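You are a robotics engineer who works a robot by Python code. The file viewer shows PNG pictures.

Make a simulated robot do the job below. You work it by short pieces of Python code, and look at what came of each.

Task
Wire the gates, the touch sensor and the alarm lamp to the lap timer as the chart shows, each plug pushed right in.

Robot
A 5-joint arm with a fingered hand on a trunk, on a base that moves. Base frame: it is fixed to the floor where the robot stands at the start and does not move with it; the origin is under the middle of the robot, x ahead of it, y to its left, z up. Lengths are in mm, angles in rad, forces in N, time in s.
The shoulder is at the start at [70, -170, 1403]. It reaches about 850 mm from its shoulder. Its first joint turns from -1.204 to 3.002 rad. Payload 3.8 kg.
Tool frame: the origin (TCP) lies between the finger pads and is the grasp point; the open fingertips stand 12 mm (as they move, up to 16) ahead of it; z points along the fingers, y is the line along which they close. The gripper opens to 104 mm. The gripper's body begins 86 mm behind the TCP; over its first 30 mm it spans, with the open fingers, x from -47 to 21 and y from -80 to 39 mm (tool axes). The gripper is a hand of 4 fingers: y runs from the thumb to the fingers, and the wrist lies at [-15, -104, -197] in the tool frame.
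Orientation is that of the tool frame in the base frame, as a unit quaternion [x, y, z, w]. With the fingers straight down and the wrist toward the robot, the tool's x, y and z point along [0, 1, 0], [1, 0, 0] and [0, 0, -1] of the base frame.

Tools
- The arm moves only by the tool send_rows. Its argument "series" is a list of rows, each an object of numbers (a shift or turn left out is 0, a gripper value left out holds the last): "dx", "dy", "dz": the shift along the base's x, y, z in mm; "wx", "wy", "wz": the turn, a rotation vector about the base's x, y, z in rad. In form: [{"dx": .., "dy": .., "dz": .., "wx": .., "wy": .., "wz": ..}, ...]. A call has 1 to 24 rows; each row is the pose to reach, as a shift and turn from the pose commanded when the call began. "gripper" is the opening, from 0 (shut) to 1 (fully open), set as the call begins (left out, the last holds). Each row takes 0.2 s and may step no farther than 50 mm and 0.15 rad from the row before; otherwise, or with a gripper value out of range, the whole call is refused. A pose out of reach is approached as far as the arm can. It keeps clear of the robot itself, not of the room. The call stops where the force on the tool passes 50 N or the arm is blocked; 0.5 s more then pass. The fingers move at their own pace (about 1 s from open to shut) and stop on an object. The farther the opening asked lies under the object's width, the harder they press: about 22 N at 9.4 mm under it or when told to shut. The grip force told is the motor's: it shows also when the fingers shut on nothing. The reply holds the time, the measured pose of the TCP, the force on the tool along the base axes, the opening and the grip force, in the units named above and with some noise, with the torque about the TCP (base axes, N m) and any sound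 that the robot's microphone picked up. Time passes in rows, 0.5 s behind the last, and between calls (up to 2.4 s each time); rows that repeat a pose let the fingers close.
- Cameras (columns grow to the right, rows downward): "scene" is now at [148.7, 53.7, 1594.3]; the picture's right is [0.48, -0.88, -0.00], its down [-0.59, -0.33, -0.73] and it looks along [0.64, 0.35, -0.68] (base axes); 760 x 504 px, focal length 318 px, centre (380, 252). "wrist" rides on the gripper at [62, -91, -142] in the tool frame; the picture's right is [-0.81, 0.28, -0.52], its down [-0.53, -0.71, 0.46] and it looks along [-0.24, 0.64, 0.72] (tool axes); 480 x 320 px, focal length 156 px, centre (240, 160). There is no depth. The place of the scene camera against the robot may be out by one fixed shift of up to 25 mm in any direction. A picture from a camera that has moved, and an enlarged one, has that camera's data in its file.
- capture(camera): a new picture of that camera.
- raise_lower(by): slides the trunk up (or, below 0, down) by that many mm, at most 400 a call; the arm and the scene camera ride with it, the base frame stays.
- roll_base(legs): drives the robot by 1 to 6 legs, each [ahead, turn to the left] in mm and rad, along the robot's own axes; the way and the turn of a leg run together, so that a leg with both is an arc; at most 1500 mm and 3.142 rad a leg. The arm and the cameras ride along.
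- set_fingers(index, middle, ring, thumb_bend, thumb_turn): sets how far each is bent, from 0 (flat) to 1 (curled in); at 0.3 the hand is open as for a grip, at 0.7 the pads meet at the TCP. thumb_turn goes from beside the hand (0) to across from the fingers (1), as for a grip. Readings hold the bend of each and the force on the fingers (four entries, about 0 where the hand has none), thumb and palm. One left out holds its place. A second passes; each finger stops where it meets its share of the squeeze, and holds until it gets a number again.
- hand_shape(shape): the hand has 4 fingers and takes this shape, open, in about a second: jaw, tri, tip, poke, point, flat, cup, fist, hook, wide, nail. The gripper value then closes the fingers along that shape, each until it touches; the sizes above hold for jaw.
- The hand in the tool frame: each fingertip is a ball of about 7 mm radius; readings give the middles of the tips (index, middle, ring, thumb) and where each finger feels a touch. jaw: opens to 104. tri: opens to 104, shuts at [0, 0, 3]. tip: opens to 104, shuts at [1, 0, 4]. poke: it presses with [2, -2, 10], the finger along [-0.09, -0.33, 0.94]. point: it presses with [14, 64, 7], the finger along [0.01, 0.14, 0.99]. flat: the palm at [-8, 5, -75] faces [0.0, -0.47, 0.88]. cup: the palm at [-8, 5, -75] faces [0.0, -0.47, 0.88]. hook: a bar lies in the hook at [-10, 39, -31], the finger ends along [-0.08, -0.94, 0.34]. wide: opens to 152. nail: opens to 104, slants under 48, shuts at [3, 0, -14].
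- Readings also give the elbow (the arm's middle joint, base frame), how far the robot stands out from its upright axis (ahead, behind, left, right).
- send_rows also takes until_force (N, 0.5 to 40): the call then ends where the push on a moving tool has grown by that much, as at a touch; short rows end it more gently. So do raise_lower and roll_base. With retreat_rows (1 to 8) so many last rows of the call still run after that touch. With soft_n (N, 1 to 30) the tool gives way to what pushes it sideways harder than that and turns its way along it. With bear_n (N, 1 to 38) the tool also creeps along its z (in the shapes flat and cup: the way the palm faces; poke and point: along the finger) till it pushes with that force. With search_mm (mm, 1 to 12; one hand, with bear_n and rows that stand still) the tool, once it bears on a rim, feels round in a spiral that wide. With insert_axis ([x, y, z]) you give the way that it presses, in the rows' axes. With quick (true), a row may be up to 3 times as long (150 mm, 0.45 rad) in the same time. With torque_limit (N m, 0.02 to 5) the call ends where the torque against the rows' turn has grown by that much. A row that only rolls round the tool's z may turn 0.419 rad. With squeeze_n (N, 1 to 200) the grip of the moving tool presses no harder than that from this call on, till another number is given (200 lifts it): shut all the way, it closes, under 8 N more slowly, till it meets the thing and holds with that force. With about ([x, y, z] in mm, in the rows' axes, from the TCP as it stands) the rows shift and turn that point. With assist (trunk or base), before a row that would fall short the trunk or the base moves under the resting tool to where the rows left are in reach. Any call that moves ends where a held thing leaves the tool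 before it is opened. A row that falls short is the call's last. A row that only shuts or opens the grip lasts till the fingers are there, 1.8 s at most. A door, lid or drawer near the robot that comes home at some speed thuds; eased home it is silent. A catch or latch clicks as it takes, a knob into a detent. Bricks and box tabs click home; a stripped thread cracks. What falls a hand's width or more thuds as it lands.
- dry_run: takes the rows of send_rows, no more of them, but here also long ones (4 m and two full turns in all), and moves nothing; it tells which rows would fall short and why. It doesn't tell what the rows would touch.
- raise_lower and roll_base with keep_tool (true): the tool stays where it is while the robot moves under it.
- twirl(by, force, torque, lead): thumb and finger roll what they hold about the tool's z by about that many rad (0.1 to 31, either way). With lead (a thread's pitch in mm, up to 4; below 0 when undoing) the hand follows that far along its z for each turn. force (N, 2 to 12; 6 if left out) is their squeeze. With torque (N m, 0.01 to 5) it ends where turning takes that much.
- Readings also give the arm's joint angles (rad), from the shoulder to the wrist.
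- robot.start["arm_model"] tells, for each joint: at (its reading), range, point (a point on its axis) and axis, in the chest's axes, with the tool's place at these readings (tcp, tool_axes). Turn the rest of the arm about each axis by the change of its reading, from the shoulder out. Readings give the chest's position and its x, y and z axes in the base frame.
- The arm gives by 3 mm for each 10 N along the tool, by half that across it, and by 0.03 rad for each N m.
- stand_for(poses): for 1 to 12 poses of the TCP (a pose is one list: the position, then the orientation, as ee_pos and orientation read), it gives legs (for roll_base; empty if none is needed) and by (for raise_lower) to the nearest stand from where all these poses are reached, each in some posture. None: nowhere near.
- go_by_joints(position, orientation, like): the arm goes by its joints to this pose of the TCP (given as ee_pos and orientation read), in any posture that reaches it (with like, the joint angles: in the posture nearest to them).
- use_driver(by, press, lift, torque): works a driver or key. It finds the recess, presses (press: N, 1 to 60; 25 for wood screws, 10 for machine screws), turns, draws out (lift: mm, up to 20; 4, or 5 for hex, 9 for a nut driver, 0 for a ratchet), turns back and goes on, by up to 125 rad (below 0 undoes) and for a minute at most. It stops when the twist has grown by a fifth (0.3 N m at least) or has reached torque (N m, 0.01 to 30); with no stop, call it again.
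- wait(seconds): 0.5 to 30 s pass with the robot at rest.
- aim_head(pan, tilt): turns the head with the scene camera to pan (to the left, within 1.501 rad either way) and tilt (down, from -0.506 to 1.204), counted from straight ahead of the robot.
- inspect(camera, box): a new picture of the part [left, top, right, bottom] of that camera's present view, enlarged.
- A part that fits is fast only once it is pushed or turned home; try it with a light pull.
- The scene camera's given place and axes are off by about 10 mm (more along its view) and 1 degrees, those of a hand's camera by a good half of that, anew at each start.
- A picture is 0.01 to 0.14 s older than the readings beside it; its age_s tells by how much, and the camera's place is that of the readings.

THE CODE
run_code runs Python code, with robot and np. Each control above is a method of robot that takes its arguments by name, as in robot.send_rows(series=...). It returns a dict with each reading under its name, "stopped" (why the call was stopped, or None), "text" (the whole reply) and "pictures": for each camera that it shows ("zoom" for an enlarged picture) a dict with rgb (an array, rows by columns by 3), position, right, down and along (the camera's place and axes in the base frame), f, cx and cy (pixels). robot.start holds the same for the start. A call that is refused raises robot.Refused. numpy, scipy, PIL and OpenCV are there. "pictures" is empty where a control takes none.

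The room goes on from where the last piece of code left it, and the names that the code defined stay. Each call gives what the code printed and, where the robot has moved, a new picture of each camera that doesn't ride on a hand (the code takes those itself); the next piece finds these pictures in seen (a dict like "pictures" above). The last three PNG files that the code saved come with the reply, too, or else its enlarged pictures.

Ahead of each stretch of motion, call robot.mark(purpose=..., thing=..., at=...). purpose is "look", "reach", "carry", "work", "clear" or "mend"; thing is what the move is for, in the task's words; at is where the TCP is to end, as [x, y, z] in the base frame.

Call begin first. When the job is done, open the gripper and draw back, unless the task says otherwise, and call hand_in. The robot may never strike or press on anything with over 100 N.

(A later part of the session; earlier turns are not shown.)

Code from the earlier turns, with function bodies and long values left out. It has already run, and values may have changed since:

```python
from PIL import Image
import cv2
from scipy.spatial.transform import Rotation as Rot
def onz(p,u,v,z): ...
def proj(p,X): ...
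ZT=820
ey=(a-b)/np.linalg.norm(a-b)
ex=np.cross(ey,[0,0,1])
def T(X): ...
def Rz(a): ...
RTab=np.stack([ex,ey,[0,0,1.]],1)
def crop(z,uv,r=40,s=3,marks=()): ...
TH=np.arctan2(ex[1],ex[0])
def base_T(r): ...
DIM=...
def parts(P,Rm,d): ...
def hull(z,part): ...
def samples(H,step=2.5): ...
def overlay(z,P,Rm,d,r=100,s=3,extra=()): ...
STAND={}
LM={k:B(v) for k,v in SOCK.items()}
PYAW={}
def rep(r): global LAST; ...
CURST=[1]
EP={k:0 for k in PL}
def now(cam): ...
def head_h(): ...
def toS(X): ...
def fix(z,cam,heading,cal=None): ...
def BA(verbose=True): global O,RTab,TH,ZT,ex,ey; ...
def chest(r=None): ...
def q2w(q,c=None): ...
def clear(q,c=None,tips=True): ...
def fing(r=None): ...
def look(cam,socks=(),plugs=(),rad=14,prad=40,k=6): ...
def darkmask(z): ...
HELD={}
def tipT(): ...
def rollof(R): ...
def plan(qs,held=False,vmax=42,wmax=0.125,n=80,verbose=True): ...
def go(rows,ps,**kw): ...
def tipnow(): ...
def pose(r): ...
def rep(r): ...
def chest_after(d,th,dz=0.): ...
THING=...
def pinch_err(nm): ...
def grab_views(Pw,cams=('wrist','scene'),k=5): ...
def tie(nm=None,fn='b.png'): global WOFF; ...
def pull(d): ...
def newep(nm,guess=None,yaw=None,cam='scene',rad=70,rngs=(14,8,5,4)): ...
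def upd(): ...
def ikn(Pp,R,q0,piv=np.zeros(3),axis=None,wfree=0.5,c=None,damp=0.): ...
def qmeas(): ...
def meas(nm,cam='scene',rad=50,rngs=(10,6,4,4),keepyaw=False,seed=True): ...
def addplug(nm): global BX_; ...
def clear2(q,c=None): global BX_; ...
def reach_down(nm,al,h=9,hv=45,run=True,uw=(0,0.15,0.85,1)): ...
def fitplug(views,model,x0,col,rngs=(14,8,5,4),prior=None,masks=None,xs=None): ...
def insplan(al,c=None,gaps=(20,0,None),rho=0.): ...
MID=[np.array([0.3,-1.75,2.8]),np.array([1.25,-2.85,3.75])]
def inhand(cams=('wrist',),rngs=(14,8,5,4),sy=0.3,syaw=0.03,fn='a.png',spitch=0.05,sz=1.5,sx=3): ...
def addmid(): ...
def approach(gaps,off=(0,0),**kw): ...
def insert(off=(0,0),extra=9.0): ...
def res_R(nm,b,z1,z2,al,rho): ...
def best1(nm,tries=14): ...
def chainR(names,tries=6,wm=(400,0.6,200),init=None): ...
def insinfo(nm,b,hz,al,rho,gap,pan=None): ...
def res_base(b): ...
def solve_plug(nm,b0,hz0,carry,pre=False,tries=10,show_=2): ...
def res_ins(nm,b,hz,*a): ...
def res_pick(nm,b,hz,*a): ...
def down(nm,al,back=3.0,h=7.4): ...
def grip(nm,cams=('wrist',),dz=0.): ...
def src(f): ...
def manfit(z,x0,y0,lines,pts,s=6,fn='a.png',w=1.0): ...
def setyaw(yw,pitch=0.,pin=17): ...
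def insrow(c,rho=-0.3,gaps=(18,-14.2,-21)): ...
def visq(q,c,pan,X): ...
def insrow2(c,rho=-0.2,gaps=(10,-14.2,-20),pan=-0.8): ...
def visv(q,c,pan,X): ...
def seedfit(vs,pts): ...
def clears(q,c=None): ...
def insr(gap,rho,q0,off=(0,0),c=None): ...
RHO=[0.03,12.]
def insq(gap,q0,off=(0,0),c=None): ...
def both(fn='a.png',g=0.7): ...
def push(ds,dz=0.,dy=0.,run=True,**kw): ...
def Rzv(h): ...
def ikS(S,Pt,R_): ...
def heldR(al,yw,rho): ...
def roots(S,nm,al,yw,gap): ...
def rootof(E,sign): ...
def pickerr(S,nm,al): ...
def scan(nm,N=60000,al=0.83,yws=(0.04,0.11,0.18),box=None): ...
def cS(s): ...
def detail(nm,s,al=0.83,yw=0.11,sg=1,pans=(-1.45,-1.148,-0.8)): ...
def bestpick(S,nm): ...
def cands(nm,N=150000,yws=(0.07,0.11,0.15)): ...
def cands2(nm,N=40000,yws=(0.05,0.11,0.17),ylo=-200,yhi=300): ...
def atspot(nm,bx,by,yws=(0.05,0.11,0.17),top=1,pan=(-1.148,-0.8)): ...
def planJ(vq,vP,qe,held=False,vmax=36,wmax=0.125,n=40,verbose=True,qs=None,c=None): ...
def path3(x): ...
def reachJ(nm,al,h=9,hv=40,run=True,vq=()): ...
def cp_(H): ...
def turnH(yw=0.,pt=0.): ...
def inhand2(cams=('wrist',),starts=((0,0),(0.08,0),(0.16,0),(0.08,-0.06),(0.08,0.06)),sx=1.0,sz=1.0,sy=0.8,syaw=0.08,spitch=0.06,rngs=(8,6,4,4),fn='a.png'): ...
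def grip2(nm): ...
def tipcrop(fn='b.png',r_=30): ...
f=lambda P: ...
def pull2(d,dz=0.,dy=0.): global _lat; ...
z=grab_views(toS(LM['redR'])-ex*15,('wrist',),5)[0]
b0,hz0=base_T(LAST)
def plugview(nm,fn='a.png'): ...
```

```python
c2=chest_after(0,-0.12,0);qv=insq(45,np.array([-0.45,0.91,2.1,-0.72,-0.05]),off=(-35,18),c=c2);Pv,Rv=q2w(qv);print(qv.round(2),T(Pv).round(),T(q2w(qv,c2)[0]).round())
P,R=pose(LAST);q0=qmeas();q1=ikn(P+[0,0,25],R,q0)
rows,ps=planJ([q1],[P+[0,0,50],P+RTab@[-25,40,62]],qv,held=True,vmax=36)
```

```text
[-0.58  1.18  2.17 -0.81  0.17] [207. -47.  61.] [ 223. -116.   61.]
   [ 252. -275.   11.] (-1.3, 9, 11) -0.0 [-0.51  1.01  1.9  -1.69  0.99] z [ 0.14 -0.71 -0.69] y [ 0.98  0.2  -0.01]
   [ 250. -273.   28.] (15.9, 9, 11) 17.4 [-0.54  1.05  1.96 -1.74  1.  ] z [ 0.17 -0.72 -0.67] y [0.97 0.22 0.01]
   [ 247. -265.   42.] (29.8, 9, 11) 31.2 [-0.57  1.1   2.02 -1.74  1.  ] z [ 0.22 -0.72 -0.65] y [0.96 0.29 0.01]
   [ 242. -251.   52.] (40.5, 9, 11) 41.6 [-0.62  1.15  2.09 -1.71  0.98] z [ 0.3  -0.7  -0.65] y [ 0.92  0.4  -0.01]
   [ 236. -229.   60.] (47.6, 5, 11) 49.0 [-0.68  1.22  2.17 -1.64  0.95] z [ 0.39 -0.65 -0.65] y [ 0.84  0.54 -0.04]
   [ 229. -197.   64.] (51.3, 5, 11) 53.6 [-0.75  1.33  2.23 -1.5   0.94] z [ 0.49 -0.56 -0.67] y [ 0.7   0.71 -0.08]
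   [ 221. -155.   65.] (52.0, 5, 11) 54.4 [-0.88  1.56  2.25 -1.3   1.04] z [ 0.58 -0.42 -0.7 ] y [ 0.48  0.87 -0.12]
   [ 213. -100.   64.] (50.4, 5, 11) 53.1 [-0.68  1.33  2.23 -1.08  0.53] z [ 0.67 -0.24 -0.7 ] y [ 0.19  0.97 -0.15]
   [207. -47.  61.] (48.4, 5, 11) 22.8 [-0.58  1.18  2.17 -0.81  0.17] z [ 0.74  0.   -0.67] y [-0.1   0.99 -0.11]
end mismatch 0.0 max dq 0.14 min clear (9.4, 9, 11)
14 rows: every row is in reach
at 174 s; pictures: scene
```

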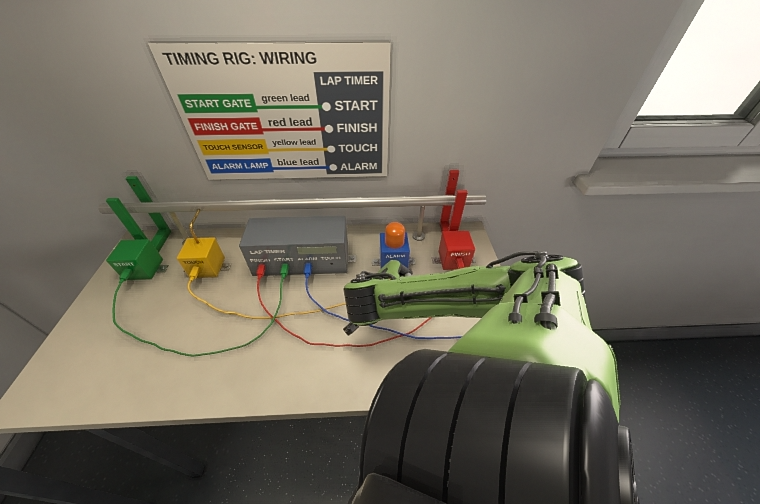

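```python
q1=ikn(P+[0,0,42],R,q0);qm=0.5*(q1+qv);qm=ikn(q2w(qm)[0]+[0,0,12],q2w(qm)[1],qm);print(q1.round(2),qm.round(2))
rows,ps=plan([q1,qm,qv],held=True,vmax=34)
```

```text
[-0.54  1.1   2.   -1.83  1.02] [-0.59  1.19  2.12 -1.34  0.65]
   [ 252. -275.   11.] (-1.3, 9, 11) -0.0 [-0.51  1.01  1.9  -1.69  0.99]
   [ 253. -272.   22.] (10.1, 9, 11) 11.6 [-0.52  1.04  1.93 -1.72  0.99]
   [ 256. -263.   31.] (18.8, 9, 11) 20.2 [-0.53  1.06  1.96 -1.7   0.96]
   [ 258. -249.   37.] (25.1, 5, 11) 26.2 [-0.54  1.09  1.99 -1.66  0.91]
   [ 261. -229.   41.] (28.5, 5, 11) 30.2 [-0.55  1.11  2.02 -1.59  0.85]
   [ 261. -205.   43.] (30.4, 5, 11) 29.7 [-0.56  1.13  2.05 -1.5   0.76]
   [ 258. -177.   45.] (31.5, 5, 11) 25.4 [-0.57  1.15  2.08 -1.38  0.66]
   [ 251. -145.   46.] (32.9, 5, 11) 35.7 [-0.58  1.17  2.11 -1.25  0.55]
   [ 240. -111.   49.] (35.8, 5, 11) 32.7 [-0.58  1.18  2.13 -1.1   0.43]
   [225. -77.  54.] (41.0, 5, 11) 43.8 [-0.58  1.18  2.15 -0.95  0.29]
   [207. -47.  61.] (48.4, 5, 11) 22.8 [-0.58  1.18  2.17 -0.81  0.17]
14 rows: every row is in reach
at 174 s; pictures: scene
```

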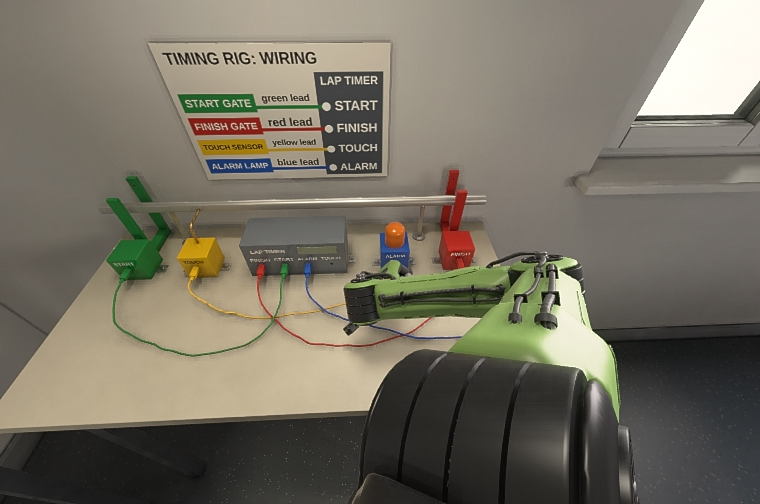

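```python
robot.mark(purpose='carry',thing=THING['yelR'],at=(toS(LM['yelR'])-ex*22).tolist())
r=go(rows,ps);fing();addmid();vs=inhand2(starts=((0,0),(0.06,0),(0.12,0),(0.03,0.06)));print(HELD['R'][:,0])
c2=chest_after(0,-0.12,0);q=np.array([-0.4,0.95,1.9,-0.6,0.05])
for g in (-30.6,0,25):
    q=insq(g,q,c=c2);P,R=q2w(q,c2);aw=R@HELD['R'][:,0];print('   ',g,q.round(2),'roll',round(rollof(R),2),(RTab.T@aw)[1:].round(3),visq(q,c2,-1.148,P+R@tipT()),clear(q,c2))
```

```text
t 177.0 stop None | T [206.  -45.9  61. ] F [-0.1  0.  -0.7] w 7.2 gf 9.6 q [-0.581  1.176  2.18  -0.815  0.166] base [-356.239 -213.729    1.088] hz 435.2
    ['touch: [[0.9, 5.1, 4.1], -, -, [1.4, -8.7, 2.9]]', "joints allow a turn about the tool's z of: [0.0, 0.0]"]
   err T [-1.39  1.13 -0.44] [ 0.004  0.005 -0.001]
   tips [[1.2, 9.3, 3.6], [-8.9, -2.3, -57.0], [-25.1, -4.4, -65.9], [1.1, -14.2, 3.0]] bend [0.67, 1.0, 1.0, 0.65, 1.0] ff [10.3, 0.1, 0.0, 0.0, 10.2, 0.0]
    [-0.37  0.09 -0.71  0.04  0.   -0.  ] 0.2 57
    [-0.41  0.14 -0.43  0.05 -0.04  0.01] 0.49 61
    [-0.41  0.1  -0.45  0.03 -0.03  0.01] 0.39 63
    [-0.36 -0.03 -0.63  0.04 -0.01 -0.02] 0.35 60
inhand dx [-0.37  0.09 -0.71] [ 0.037  0.005 -0.   ] [0. 0. 0.] fit 0.2 57 | pinch in plug [-19.7   0.5   1.6] axis tool [-0.676  0.019  0.737] axis T [ 0.993  0.118 -0.009]
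[-0.676  0.019  0.737]
    -30.6 [-0.38  1.01  1.81 -0.38  0.12] roll 0.17 [-0.  0.] (-5.8, 2) (9.5, 4, 13)
    0 [-0.42  0.99  1.93 -0.52  0.07] roll 0.1 [-0. -0.] (-1.4, 2) (21.4, 5, 13)
    25 [-0.44  0.96  2.02 -0.63  0.02] roll 0.05 [ 0. -0.] (2.4, 2) (31.8, 9, 11)
at 177 s; pictures: scene, a.png
```

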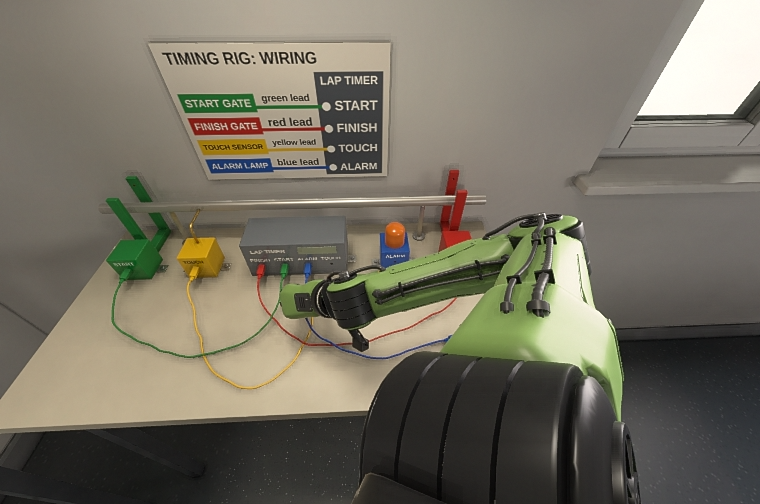

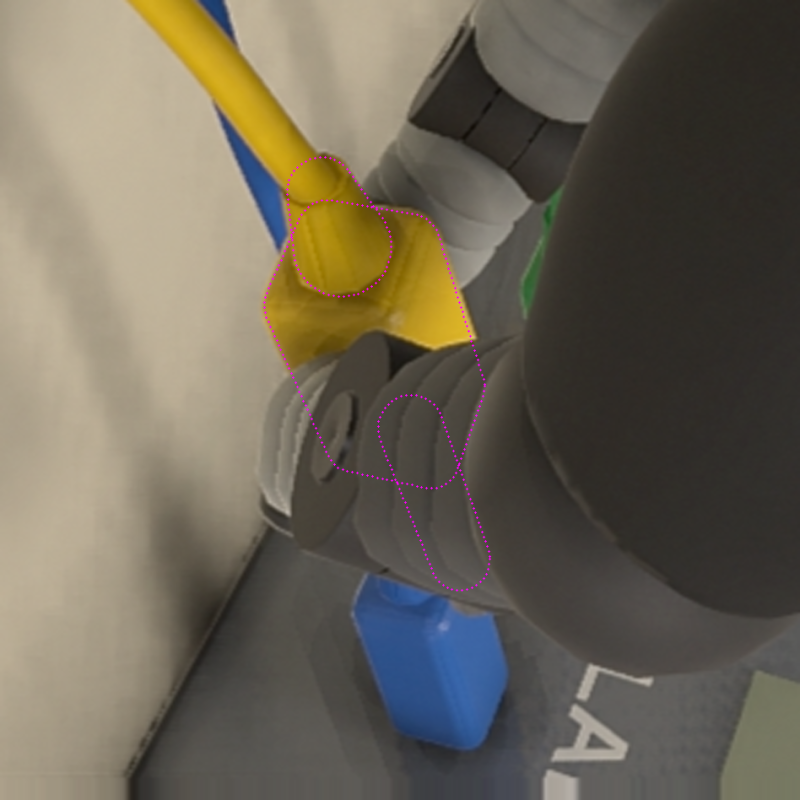

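```python
r=rep(robot.roll_base(legs=[[0,-0.12]]));CURST[0]=10;STAND[10]=STAND[9].copy();fing();addmid()
ims=look('scene',['yelR','bluR'],[]);BA(False);print(STAND[10]);tipnow();vs=both()
p,R=pose(LAST);z=grab_views(p+R@tipT(),('wrist',),6)[0];Image.fromarray(overlay(dict(z,rgb=(255*(z['rgb']/255.)**0.7).astype(np.uint8)),p+R@HELD['P'],R@HELD['R'],DIM['yel'],r=150,s=3)).save('b.png')
```

```text
t 178.2 stop None | T [ 223.2 -114.6   60.4] F [ 0.1  0.3 -0.7] w 7.2 gf 10.3 q [-0.581  1.178  2.176 -0.813  0.169] base [-356.12  -213.454    0.969] hz 435.2
    ['touch: [[1.1, 5.2, 3.4], -, -, [0.9, -8.7, 3.1]]']
   tips [[1.2, 9.3, 3.6], [-8.9, -2.3, -57.0], [-25.1, -4.4, -65.9], [1.1, -14.2, 3.0]] bend [0.67, 1.0, 1.0, 0.65, 1.0] ff [10.2, 0.0, 0.1, 0.0, 10.1, 0.1]
s27 yelR off px [-0.   0.5] [19.0, 11.0, 46.0, 86.0] 
s27 bluR off px [-0.1  0.5] [16.0, 10.0, 47.0, 114.0] 
[-0.204 -0.146 -0.   ]
   tip rel socket [-45.38 -34.02  15.59] axis [-0.004 -0.012]
at 178 s; pictures: scene, a.png, b.png
```

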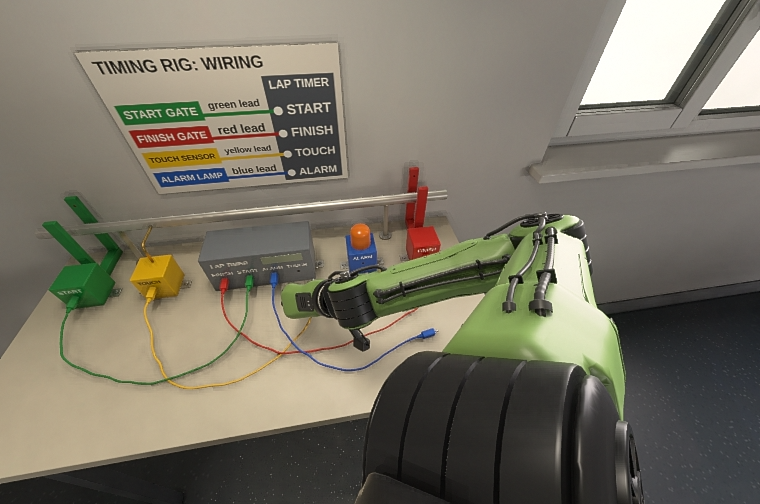

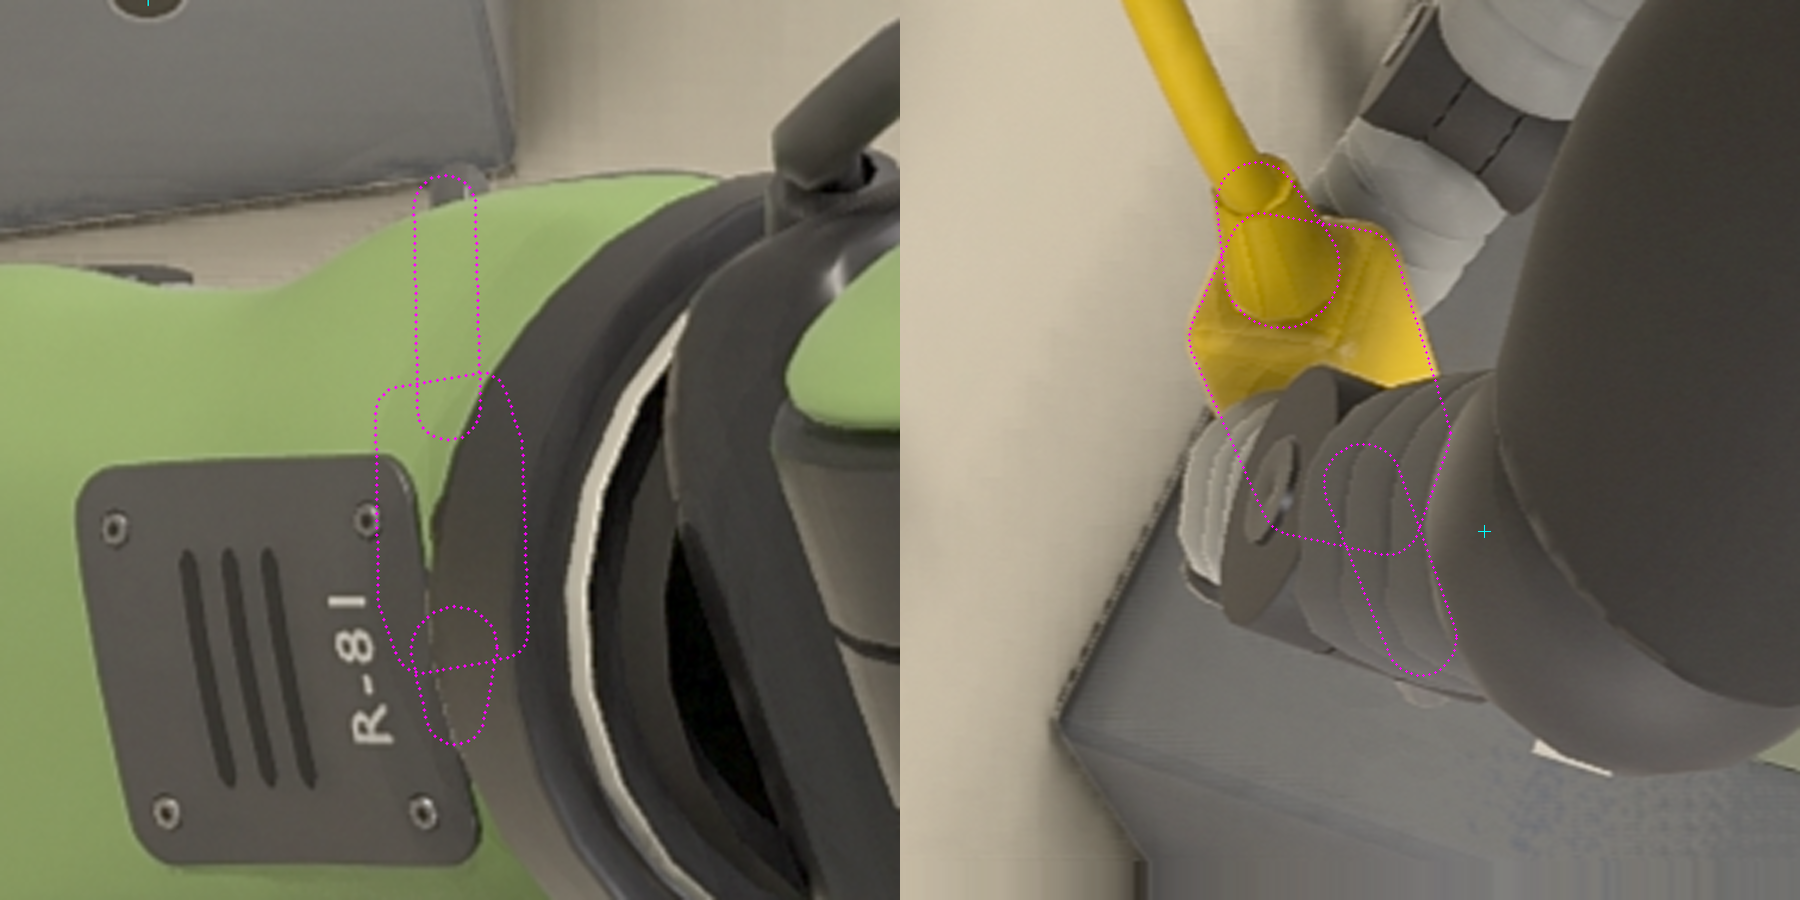

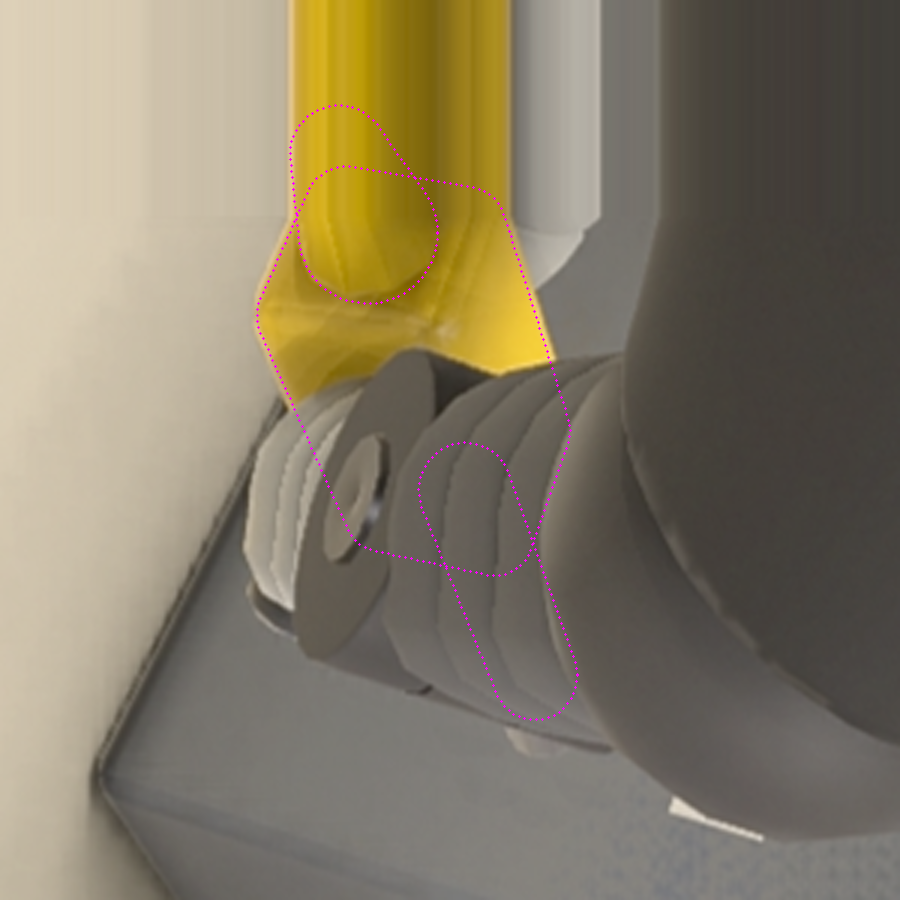

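```python
def inhand3(tips,sx=1.0,sz=1.0,sy=0.8,syaw=0.08,spitch=0.06,fn='a.png',w=4.):
    """tips: {cam: offset of the real tip from the model's, in px of a 6x zoom}"""
    p,R=pose(LAST);col=HELD['col'];d=DIM[col];P0,R0_=HELD['P'].copy(),HELD['R'].copy();mid=np.mean(MID[-3:],0);ct=d['Lp']-d['rp'];C0=p+R@(P0+R0_[:,0]*ct)
    g=lambda z:dict(z,rgb=(255*(z['rgb']/255.)**0.8).astype(np.uint8));zw=g(grab_views(p+R@(P0-R0_[:,0]*8),('wrist',))[0]);zt={c:g(grab_views(C0,(c,),6)[0]) for c in tips};ut={c:proj(zt[c],C0)+np.array(tips[c]) for c in tips}
    def loc(x): Rl=R0_@Rot.from_rotvec(x[3:6]).as_matrix();return P0-R0_[:,0]*19+R0_@x[:3]+Rl[:,0]*19,Rl
    def model(x,i): Pl,Rl=loc(x);return p+R@Pl,R@Rl,d
    def tipres(x):
        Pl,Rl=loc(x);C=p+R@(Pl+Rl[:,0]*ct);return np.concatenate([proj(zt[c],C+(x[6:9] if c=='scene' else 0))-ut[c] for c in tips])
    def prior(x):
        Pl,Rl=loc(x);return np.r_[np.r_[(mid-Pl)@Rl[:,1]/sy,x[0]/sx,x[2]/sz,x[3]/0.15,x[4]/spitch,x[5]/syaw,x[6:9]/0.7]*1.5,w*tipres(x)]
    x,m,n=fitplug([zw],model,np.zeros(9),col,(6,5,4,4),prior=prior,masks=[darkmask(zw)]);HELD['P'],HELD['R']=loc(x)
    print('inhand dx',x[:3].round(2),x[3:6].round(3),'scene shift',(RTab.T@x[6:]).round(1),'fit',round(m,2),n,'tip res',tipres(x).round(1),'pinch',((mid-HELD['P'])@HELD['R']).round(1),'axis tool',HELD['R'][:,0].round(3));return RTab.T@x[6:]
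p,R=pose(LAST);X=p+R@tipT();zs=vs[0];sc=900/(2*int(48*zs['f']/((X-zs['position'])@zs['along'])))
inhand3({'wrist':(2/3,36/3),'scene':(14/sc,-11/sc)});tipnow();vs=both()
zf=fix(now('scene')[0],'scene',head_h());g0=onz(zf,429,333,ZT+6.6);im=newep('bluR',guess=g0,yaw=TH-1.35,rad=60);Image.fromarray(im).save('b.png')
```

```text
inhand dx [ 0.21  0.1  -0.02] [ 0.029 -0.023 -0.058] scene shift [0.  0.9 0.1] fit 0.45 59 tip res [ 0.  -0.1  0.1  0. ] pinch [-20.    0.3   1.6] axis tool [-0.69  -0.041  0.722]
   tip rel socket [-45.26 -36.75  16.86] axis [-0.061  0.014]
bluR scene T [ 126.  -354.6    6.6] moved [-1.  2.  0.] yaw -1.411 fit 0.22 62
at 178 s; pictures: a.png, b.png
```

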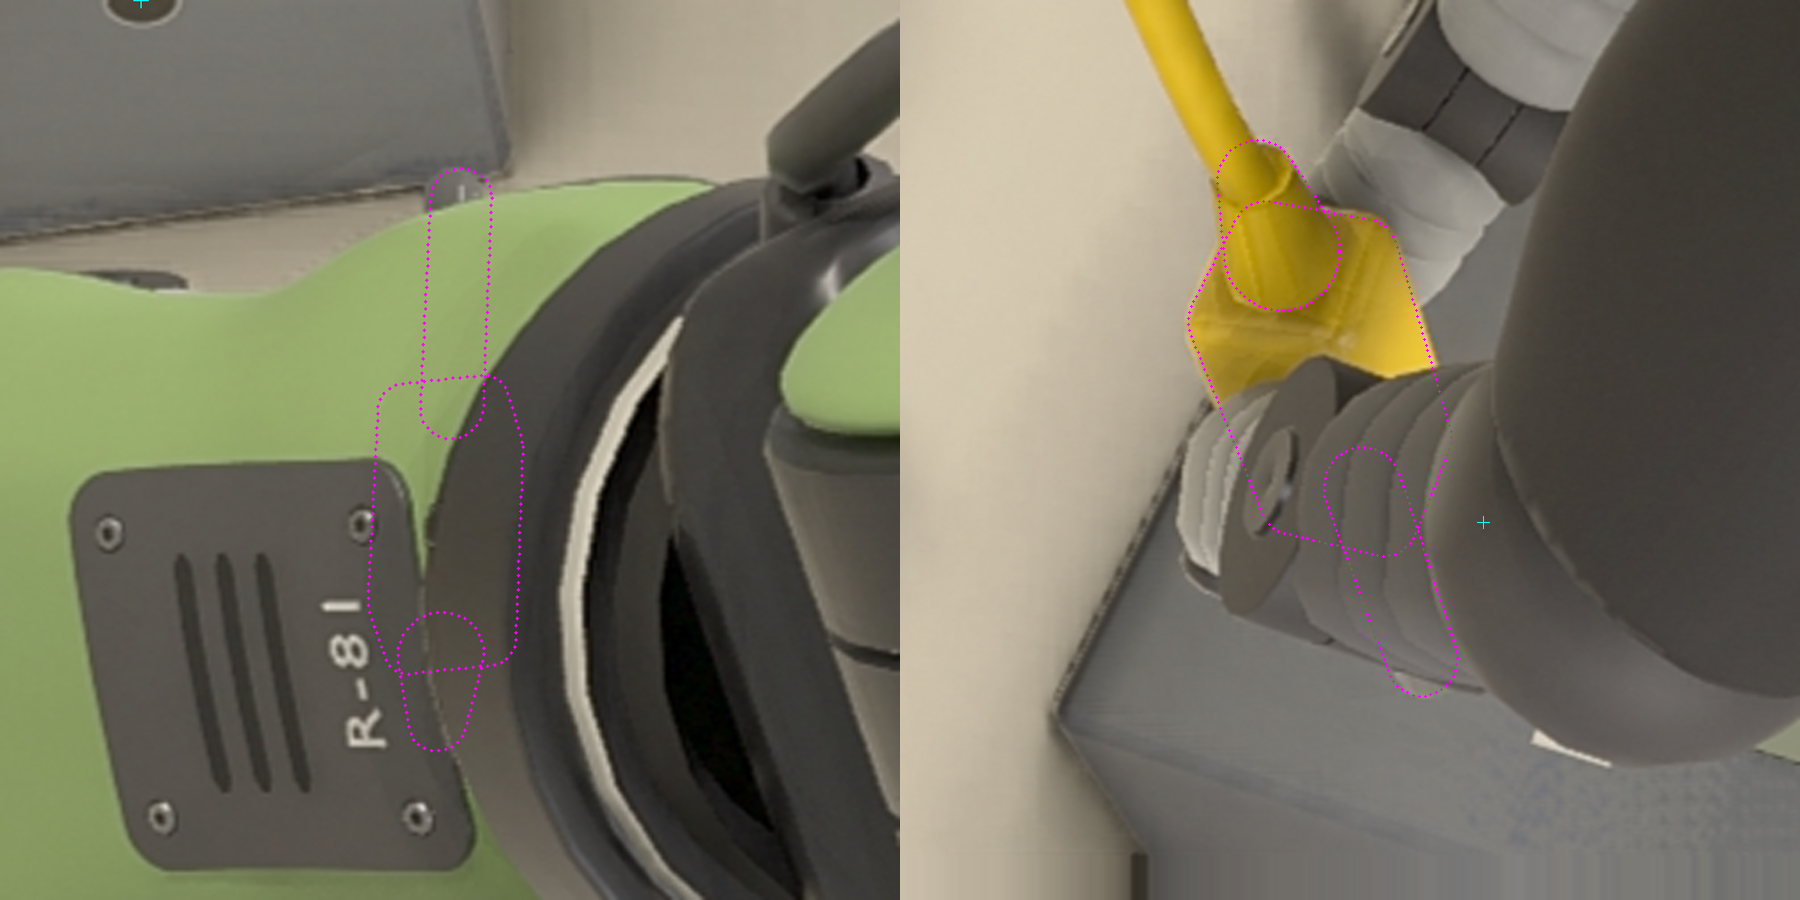

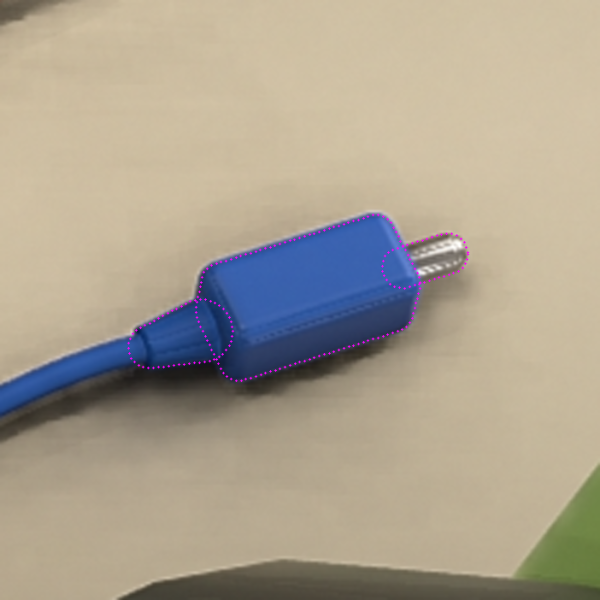

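```python
RHO[:]=[0.1,10.];q=qmeas()
for g in (30,20,10,0,-15,-30.6,-38):
    q=insq(g,q);P,R=q2w(q);aw=R@HELD['R'][:,0];print('   ',g,q.round(2),'roll',round(rollof(R),2),(RTab.T@aw)[1:].round(3),visq(q,chest(),-1.148,P+R@tipT()),clears(q))
    if g==10: qe=q
Pe=q2w(qe)[0];rows,ps=planJ([],[Pe-ex*22+[0,0,3]],qe,held=True,vmax=16,wmax=0.09)
```

```text
30 [-0.49  1.02  2.02 -0.54  0.07] roll 0.07 [-0. -0.] (0.0, 2) []
    20 [-0.48  1.04  1.98 -0.5   0.09] roll 0.08 [-0. -0.] (-1.2, 2) []
    10 [-0.47  1.04  1.95 -0.46  0.11] roll 0.1 [-0. -0.] (-2.3, 2) []
    0 [-0.46  1.05  1.91 -0.42  0.13] roll 0.12 [0. 0.] (-3.9, 2) []
    -15 [-0.44  1.05  1.85 -0.35  0.14] roll 0.15 [0. 0.] (-6.0, 2) []
    -30.6 [-0.41  1.05  1.78 -0.27  0.16] roll 0.19 [-0.  0.] (-7.5, 2) []
    -38 [-0.4   1.05  1.75 -0.23  0.17] roll 0.21 [-0.  0.] (-8.9, 2) [(5, 0, 5.2), (7, 0, 5.6), (9, 0, 2.0)]
   [ 223. -115.   60.] (47.4, 5, 11) 45.5 [-0.58  1.18  2.17 -0.8   0.17] z [ 0.73 -0.08 -0.68] y [ 0.02  0.99 -0.1 ]
   [ 227. -107.   57.] (44.9, 5, 11) 41.9 [-0.55  1.13  2.14 -0.76  0.13] z [ 0.73 -0.06 -0.68] y [ 0.01  1.   -0.07]
   [ 230. -100.   55.] (42.5, 5, 11) 38.1 [-0.53  1.09  2.11 -0.72  0.1 ] z [ 0.73 -0.03 -0.68] y [ 0.    1.   -0.04]
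   [235. -94.  52.] (40.3, 9, 11) 34.0 [-0.51  1.06  2.08 -0.68  0.08] z [ 0.74 -0.   -0.68] y [-0.    1.   -0.01]
   [239. -90.  50.] (37.7, 9, 11) 29.6 [-0.49  1.04  2.06 -0.63  0.07] z [ 0.73  0.02 -0.68] y [-0.01  1.    0.02]
   [244. -86.  48.] (35.6, 9, 11) 24.9 [-0.48  1.04  2.03 -0.59  0.07] z [ 0.73  0.04 -0.68] y [-0.02  1.    0.04]
   [249. -84.  47.] (33.7, 9, 11) 19.9 [-0.47  1.03  2.   -0.54  0.08] z [ 0.73  0.06 -0.68] y [-0.03  1.    0.06]
   [254. -82.  46.] (31.0, 5, 13) 14.7 [-0.47  1.04  1.97 -0.5   0.09] z [ 0.73  0.08 -0.68] y [-0.03  1.    0.08]
   [258. -82.  45.] (28.2, 5, 13) 10.2 [-0.47  1.04  1.95 -0.46  0.11] z [ 0.72  0.1  -0.68] y [-0.04  0.99  0.1 ]
end mismatch 0.0 max dq 0.01 min clear (28.2, 5, 13)
5 rows: every row is in reach
at 178 s; pictures: scene
```

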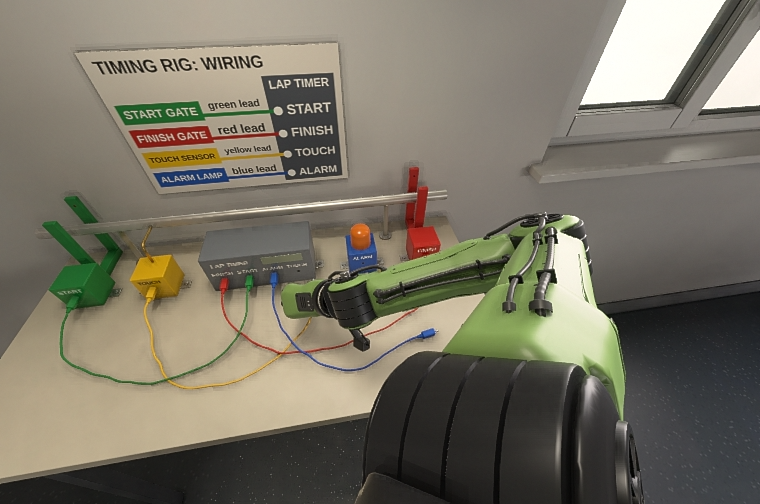

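```python
r=go(rows,ps,until_force=4);fing();addmid();tipnow();tipcrop('b.png',34)
def wtip(fn='a.png',r_=55,s=8):
    p,R=pose(LAST);X=p+R@tipT();Xs=toS(LM[HELD['sock']]);z=grab_views(X,('wrist',),6)[0];c=(proj(z,X)+proj(z,Xs))/2;im=crop(dict(z,rgb=(255*(z['rgb']/255.)**0.7).astype(np.uint8)),c,r_,s);f=lambda P:(proj(z,P)-c+r_)*s-.5;d=DIM[HELD['col']]
    for t in np.linspace(0,2*np.pi,50): a=f(Xs+(d['rp']+1.0)*(ey*np.cos(t)+np.array([0,0,1])*np.sin(t)));cv2.circle(im,(int(a[0]),int(a[1])),1,(0,255,255),-1)
    H=(hull(z,parts(p+R@HELD['P'],R@HELD['R'],d)[2])-c+r_)*s-.5
    for a in samples(H,10)[0]: cv2.circle(im,(int(round(a[0])),int(round(a[1]))),1,(255,0,255),-1)
    print('wrist px per mm: x',(f(Xs+ex)-f(Xs)).round(1),'y',(f(Xs+ey)-f(Xs)).round(1),'z',(f(Xs+[0,0,1])-f(Xs)).round(1));Image.fromarray(im).save(fn)
wtip()
```

```text
t 181.4 stop None | T [257.8 -80.9  44.1] F [-0.1  0.4 -0.3] w 7.2 gf 10.0 q [-0.469  1.042  1.957 -0.469  0.108] base [-356.255 -213.821    0.969] hz 435.2
    ['touch: [[1.0, 5.1, 4.1], -, -, [0.0, -9.0, 2.8]]', "joints allow a turn about the tool's z of: [0.0, 0.0]"]
   err T [-0.47  1.1  -0.67] [-0.001  0.003  0.   ]
   tips [[1.2, 9.3, 3.6], [-8.9, -2.3, -57.0], [-25.1, -4.4, -65.9], [-0.1, -13.9, 2.8]] bend [0.67, 1.0, 1.0, 0.65, 1.0] ff [10.4, 0.1, 0.0, 0.0, 10.4, 0.0]
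   tip rel socket [-10.49   1.11  -0.8 ] axis [ 0.    -0.003]
px per mm: x [  0.4 -26.5] y [-36.    4.4] z [ -6.3 -22.9]
wrist px per mm: x [ 5.8 16.7] y [  6.3 -32.2] z [33.4  3.3]
at 181 s; pictures: scene, b.png, a.png
```

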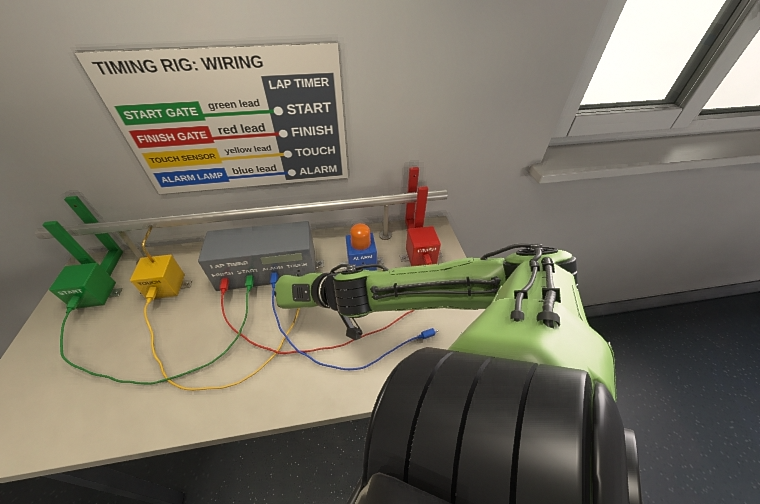

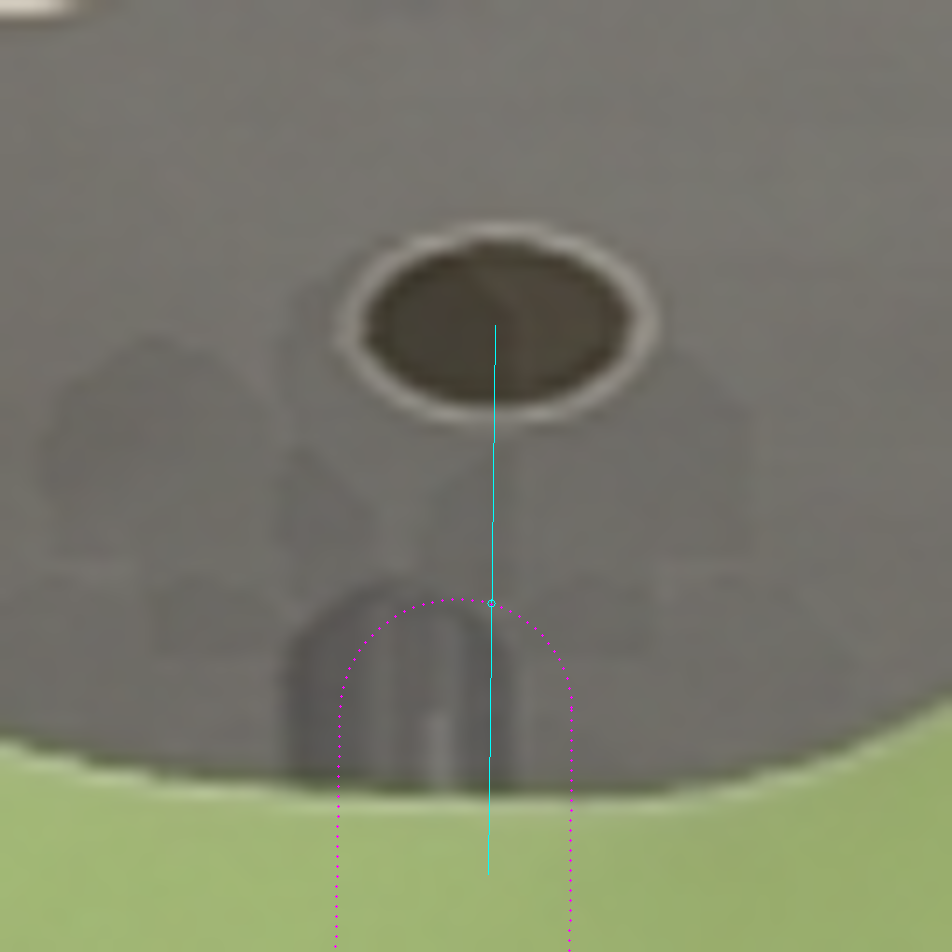

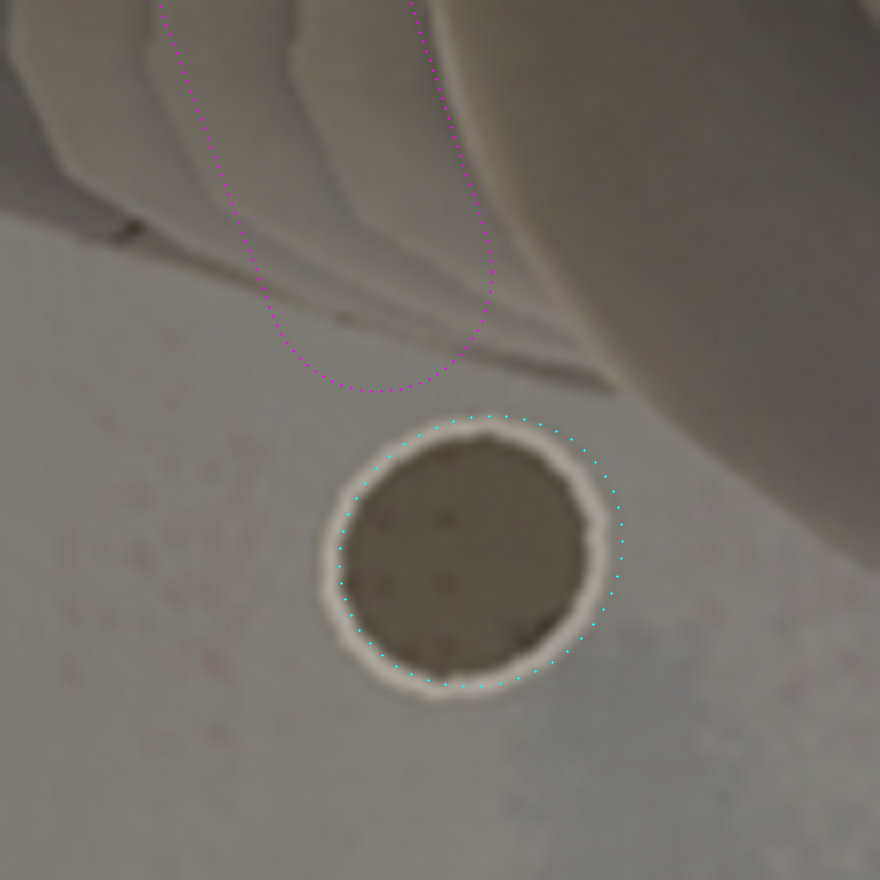

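```python
p,R=pose(LAST);d=DIM['yel'];C0=p+R@(HELD['P']+HELD['R'][:,0]*(d['Lp']-d['rp']));zs=grab_views(C0,('scene',),6)[0];ut=proj(zs,C0)+np.array([-55,-19])/14
tie();p,R=pose(LAST);C1=p+R@(HELD['P']+HELD['R'][:,0]*(d['Lp']-d['rp']))
sh=inhand3({'scene':ut-proj(zs,C1)},sx=0.5,sz=0.6,syaw=0.05,spitch=0.03);tipnow();tipcrop('b.png',34);vs=both()
```

```text
tie yelR score 17.0 shift T [0.   0.23 0.44] 
inhand dx [ 0.12 -0.11  0.58] [-0.089 -0.007  0.033] scene shift [-0.2 -0.2 -0.2] fit 0.49 52 tip res [-0. -0.] pinch [-20.2   0.3   1.3] axis tool [-0.696 -0.008  0.718]
   tip rel socket [-10.39   2.74   0.71] axis [0.033 0.008]
px per mm: x [  0.4 -26.6] y [-36.    4.4] z [ -6.4 -23. ]
at 181 s; pictures: b.png, a.png
```

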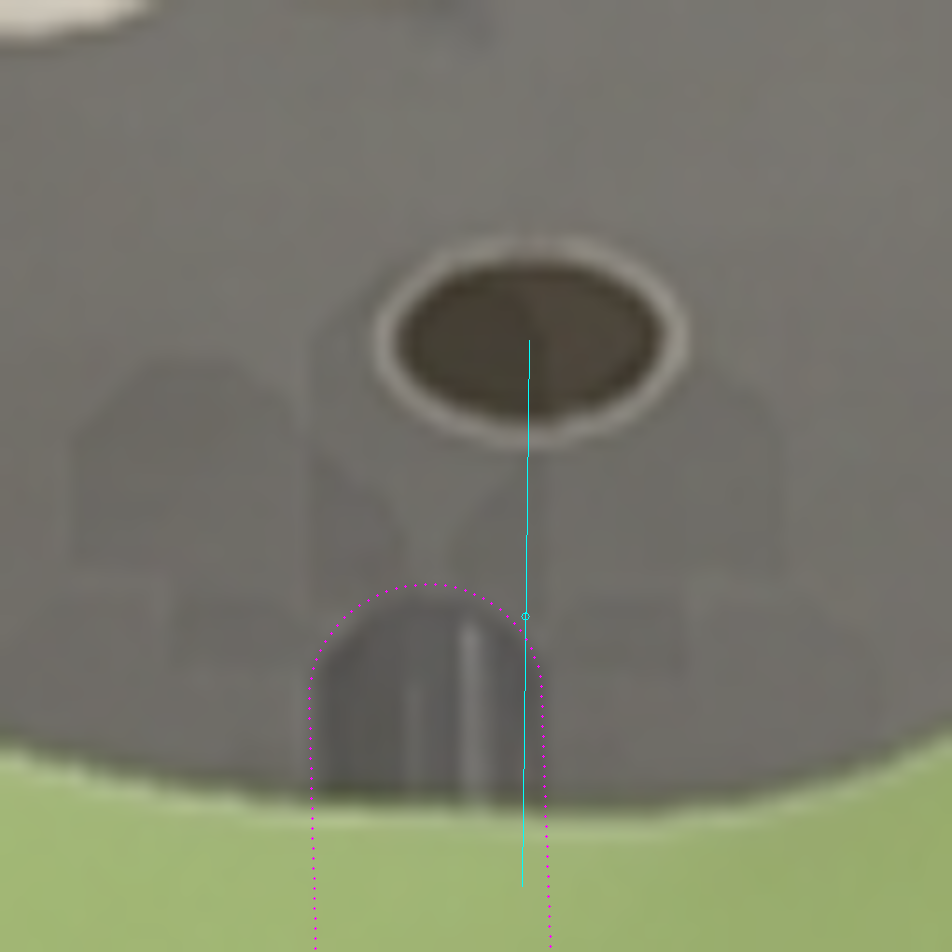

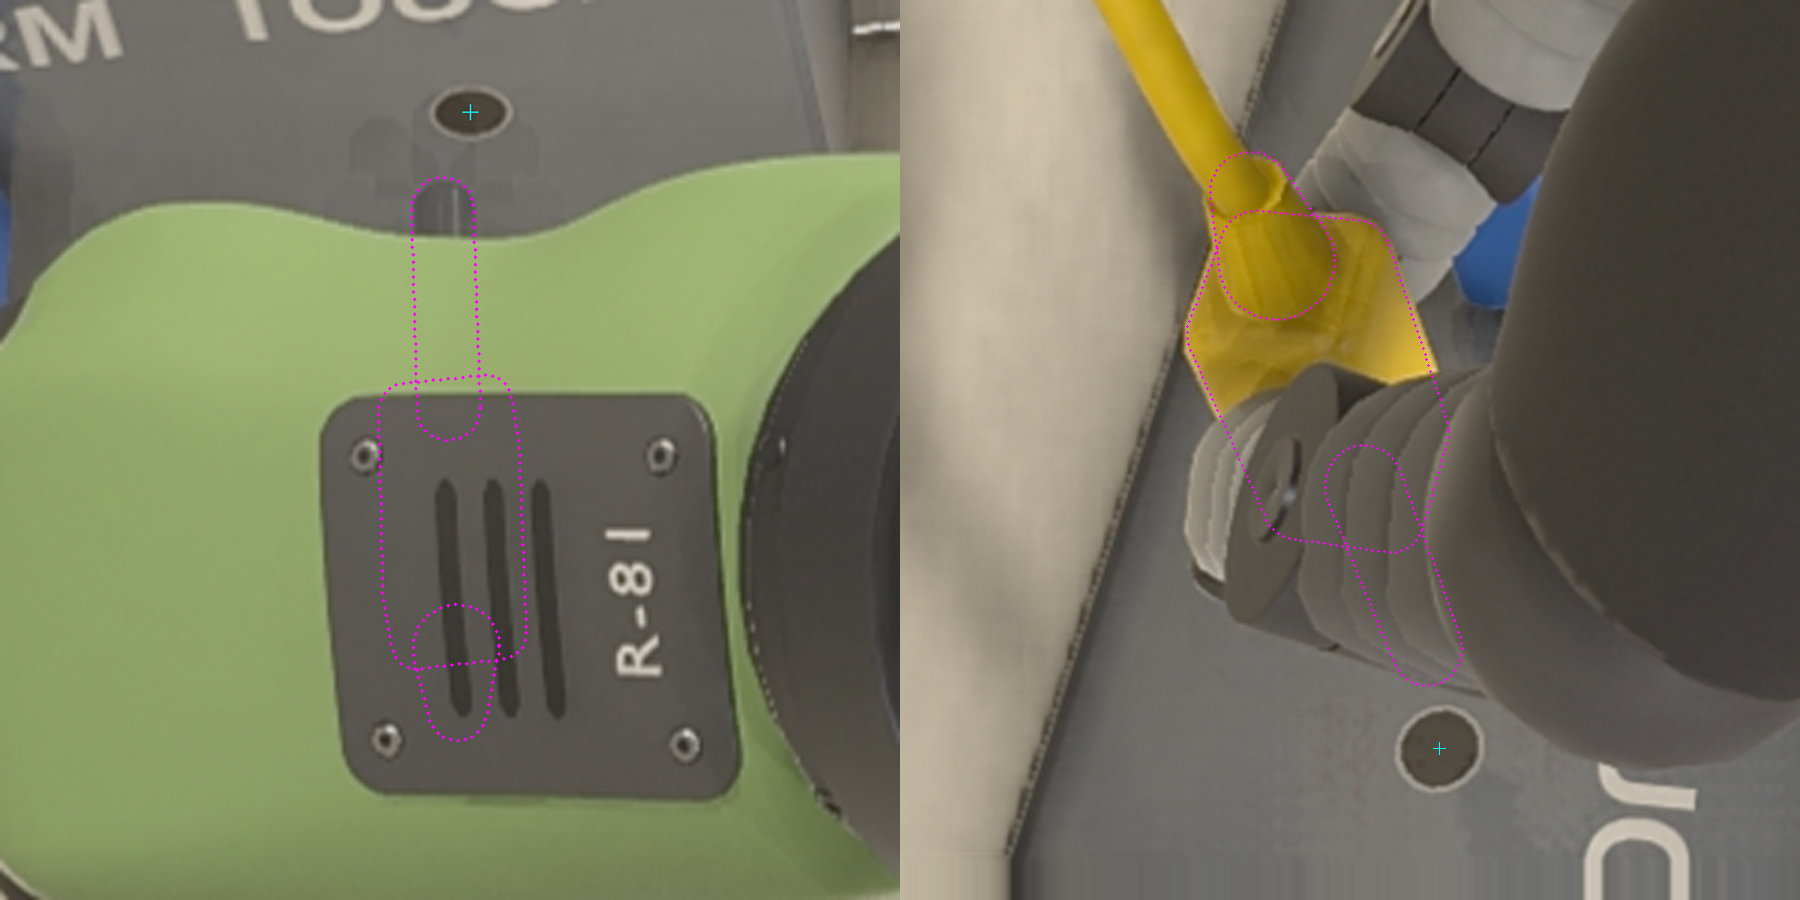

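```python
robot.mark(purpose='work',thing=THING['yelR'],at=(toS(LM['yelR'])-ex*22).tolist());RHO[:]=[0.1,12.]
t=approach([7,4,2,0.3,-1.4,-3.2,-5.5,-8.5,-12,-15.5,-19,-22.5,-26],off=(0.5,0.1),until_force=5);vs=both()
```

```text
t 184.4 stop stopped in row 12: the force on the tool changed by as much as was asked; the commanded pose now lies on the row's line, as far along as the tool got | T [282.9 -81.2  44.8] F [ 1.4  0.3 -1.6] w 5.7 gf 17.8 q [-0.431  1.049  1.866 -0.384  0.169] base [-356.176 -213.637    0.969] hz 435.2
    ['touch: [[0.8, 5.2, 4.6], -, -, [0.7, -8.7, 2.4]]', "joints allow a turn about the tool's z of: [0.0, 0.0]", "stopped in row 12: the force on the tool changed by as much as was asked; the commanded pose now lies on the row's line, as far along as the tool got"]
   err T [-11.33   0.41   0.25] [-0.027  0.007  0.004]
   tips [[1.2, 9.3, 3.6], [-8.9, -2.3, -57.0], [-25.1, -4.4, -65.9], [0.8, -14.0, 2.9]] bend [0.67, 1.0, 1.0, 0.65, 1.0] ff [16.7, 0.1, 0.0, 0.1, 16.5, 0.0]
   tip rel socket [14.64  1.01  0.04] axis [ 0.004 -0.007]
at 184 s; pictures: scene, a.png
```

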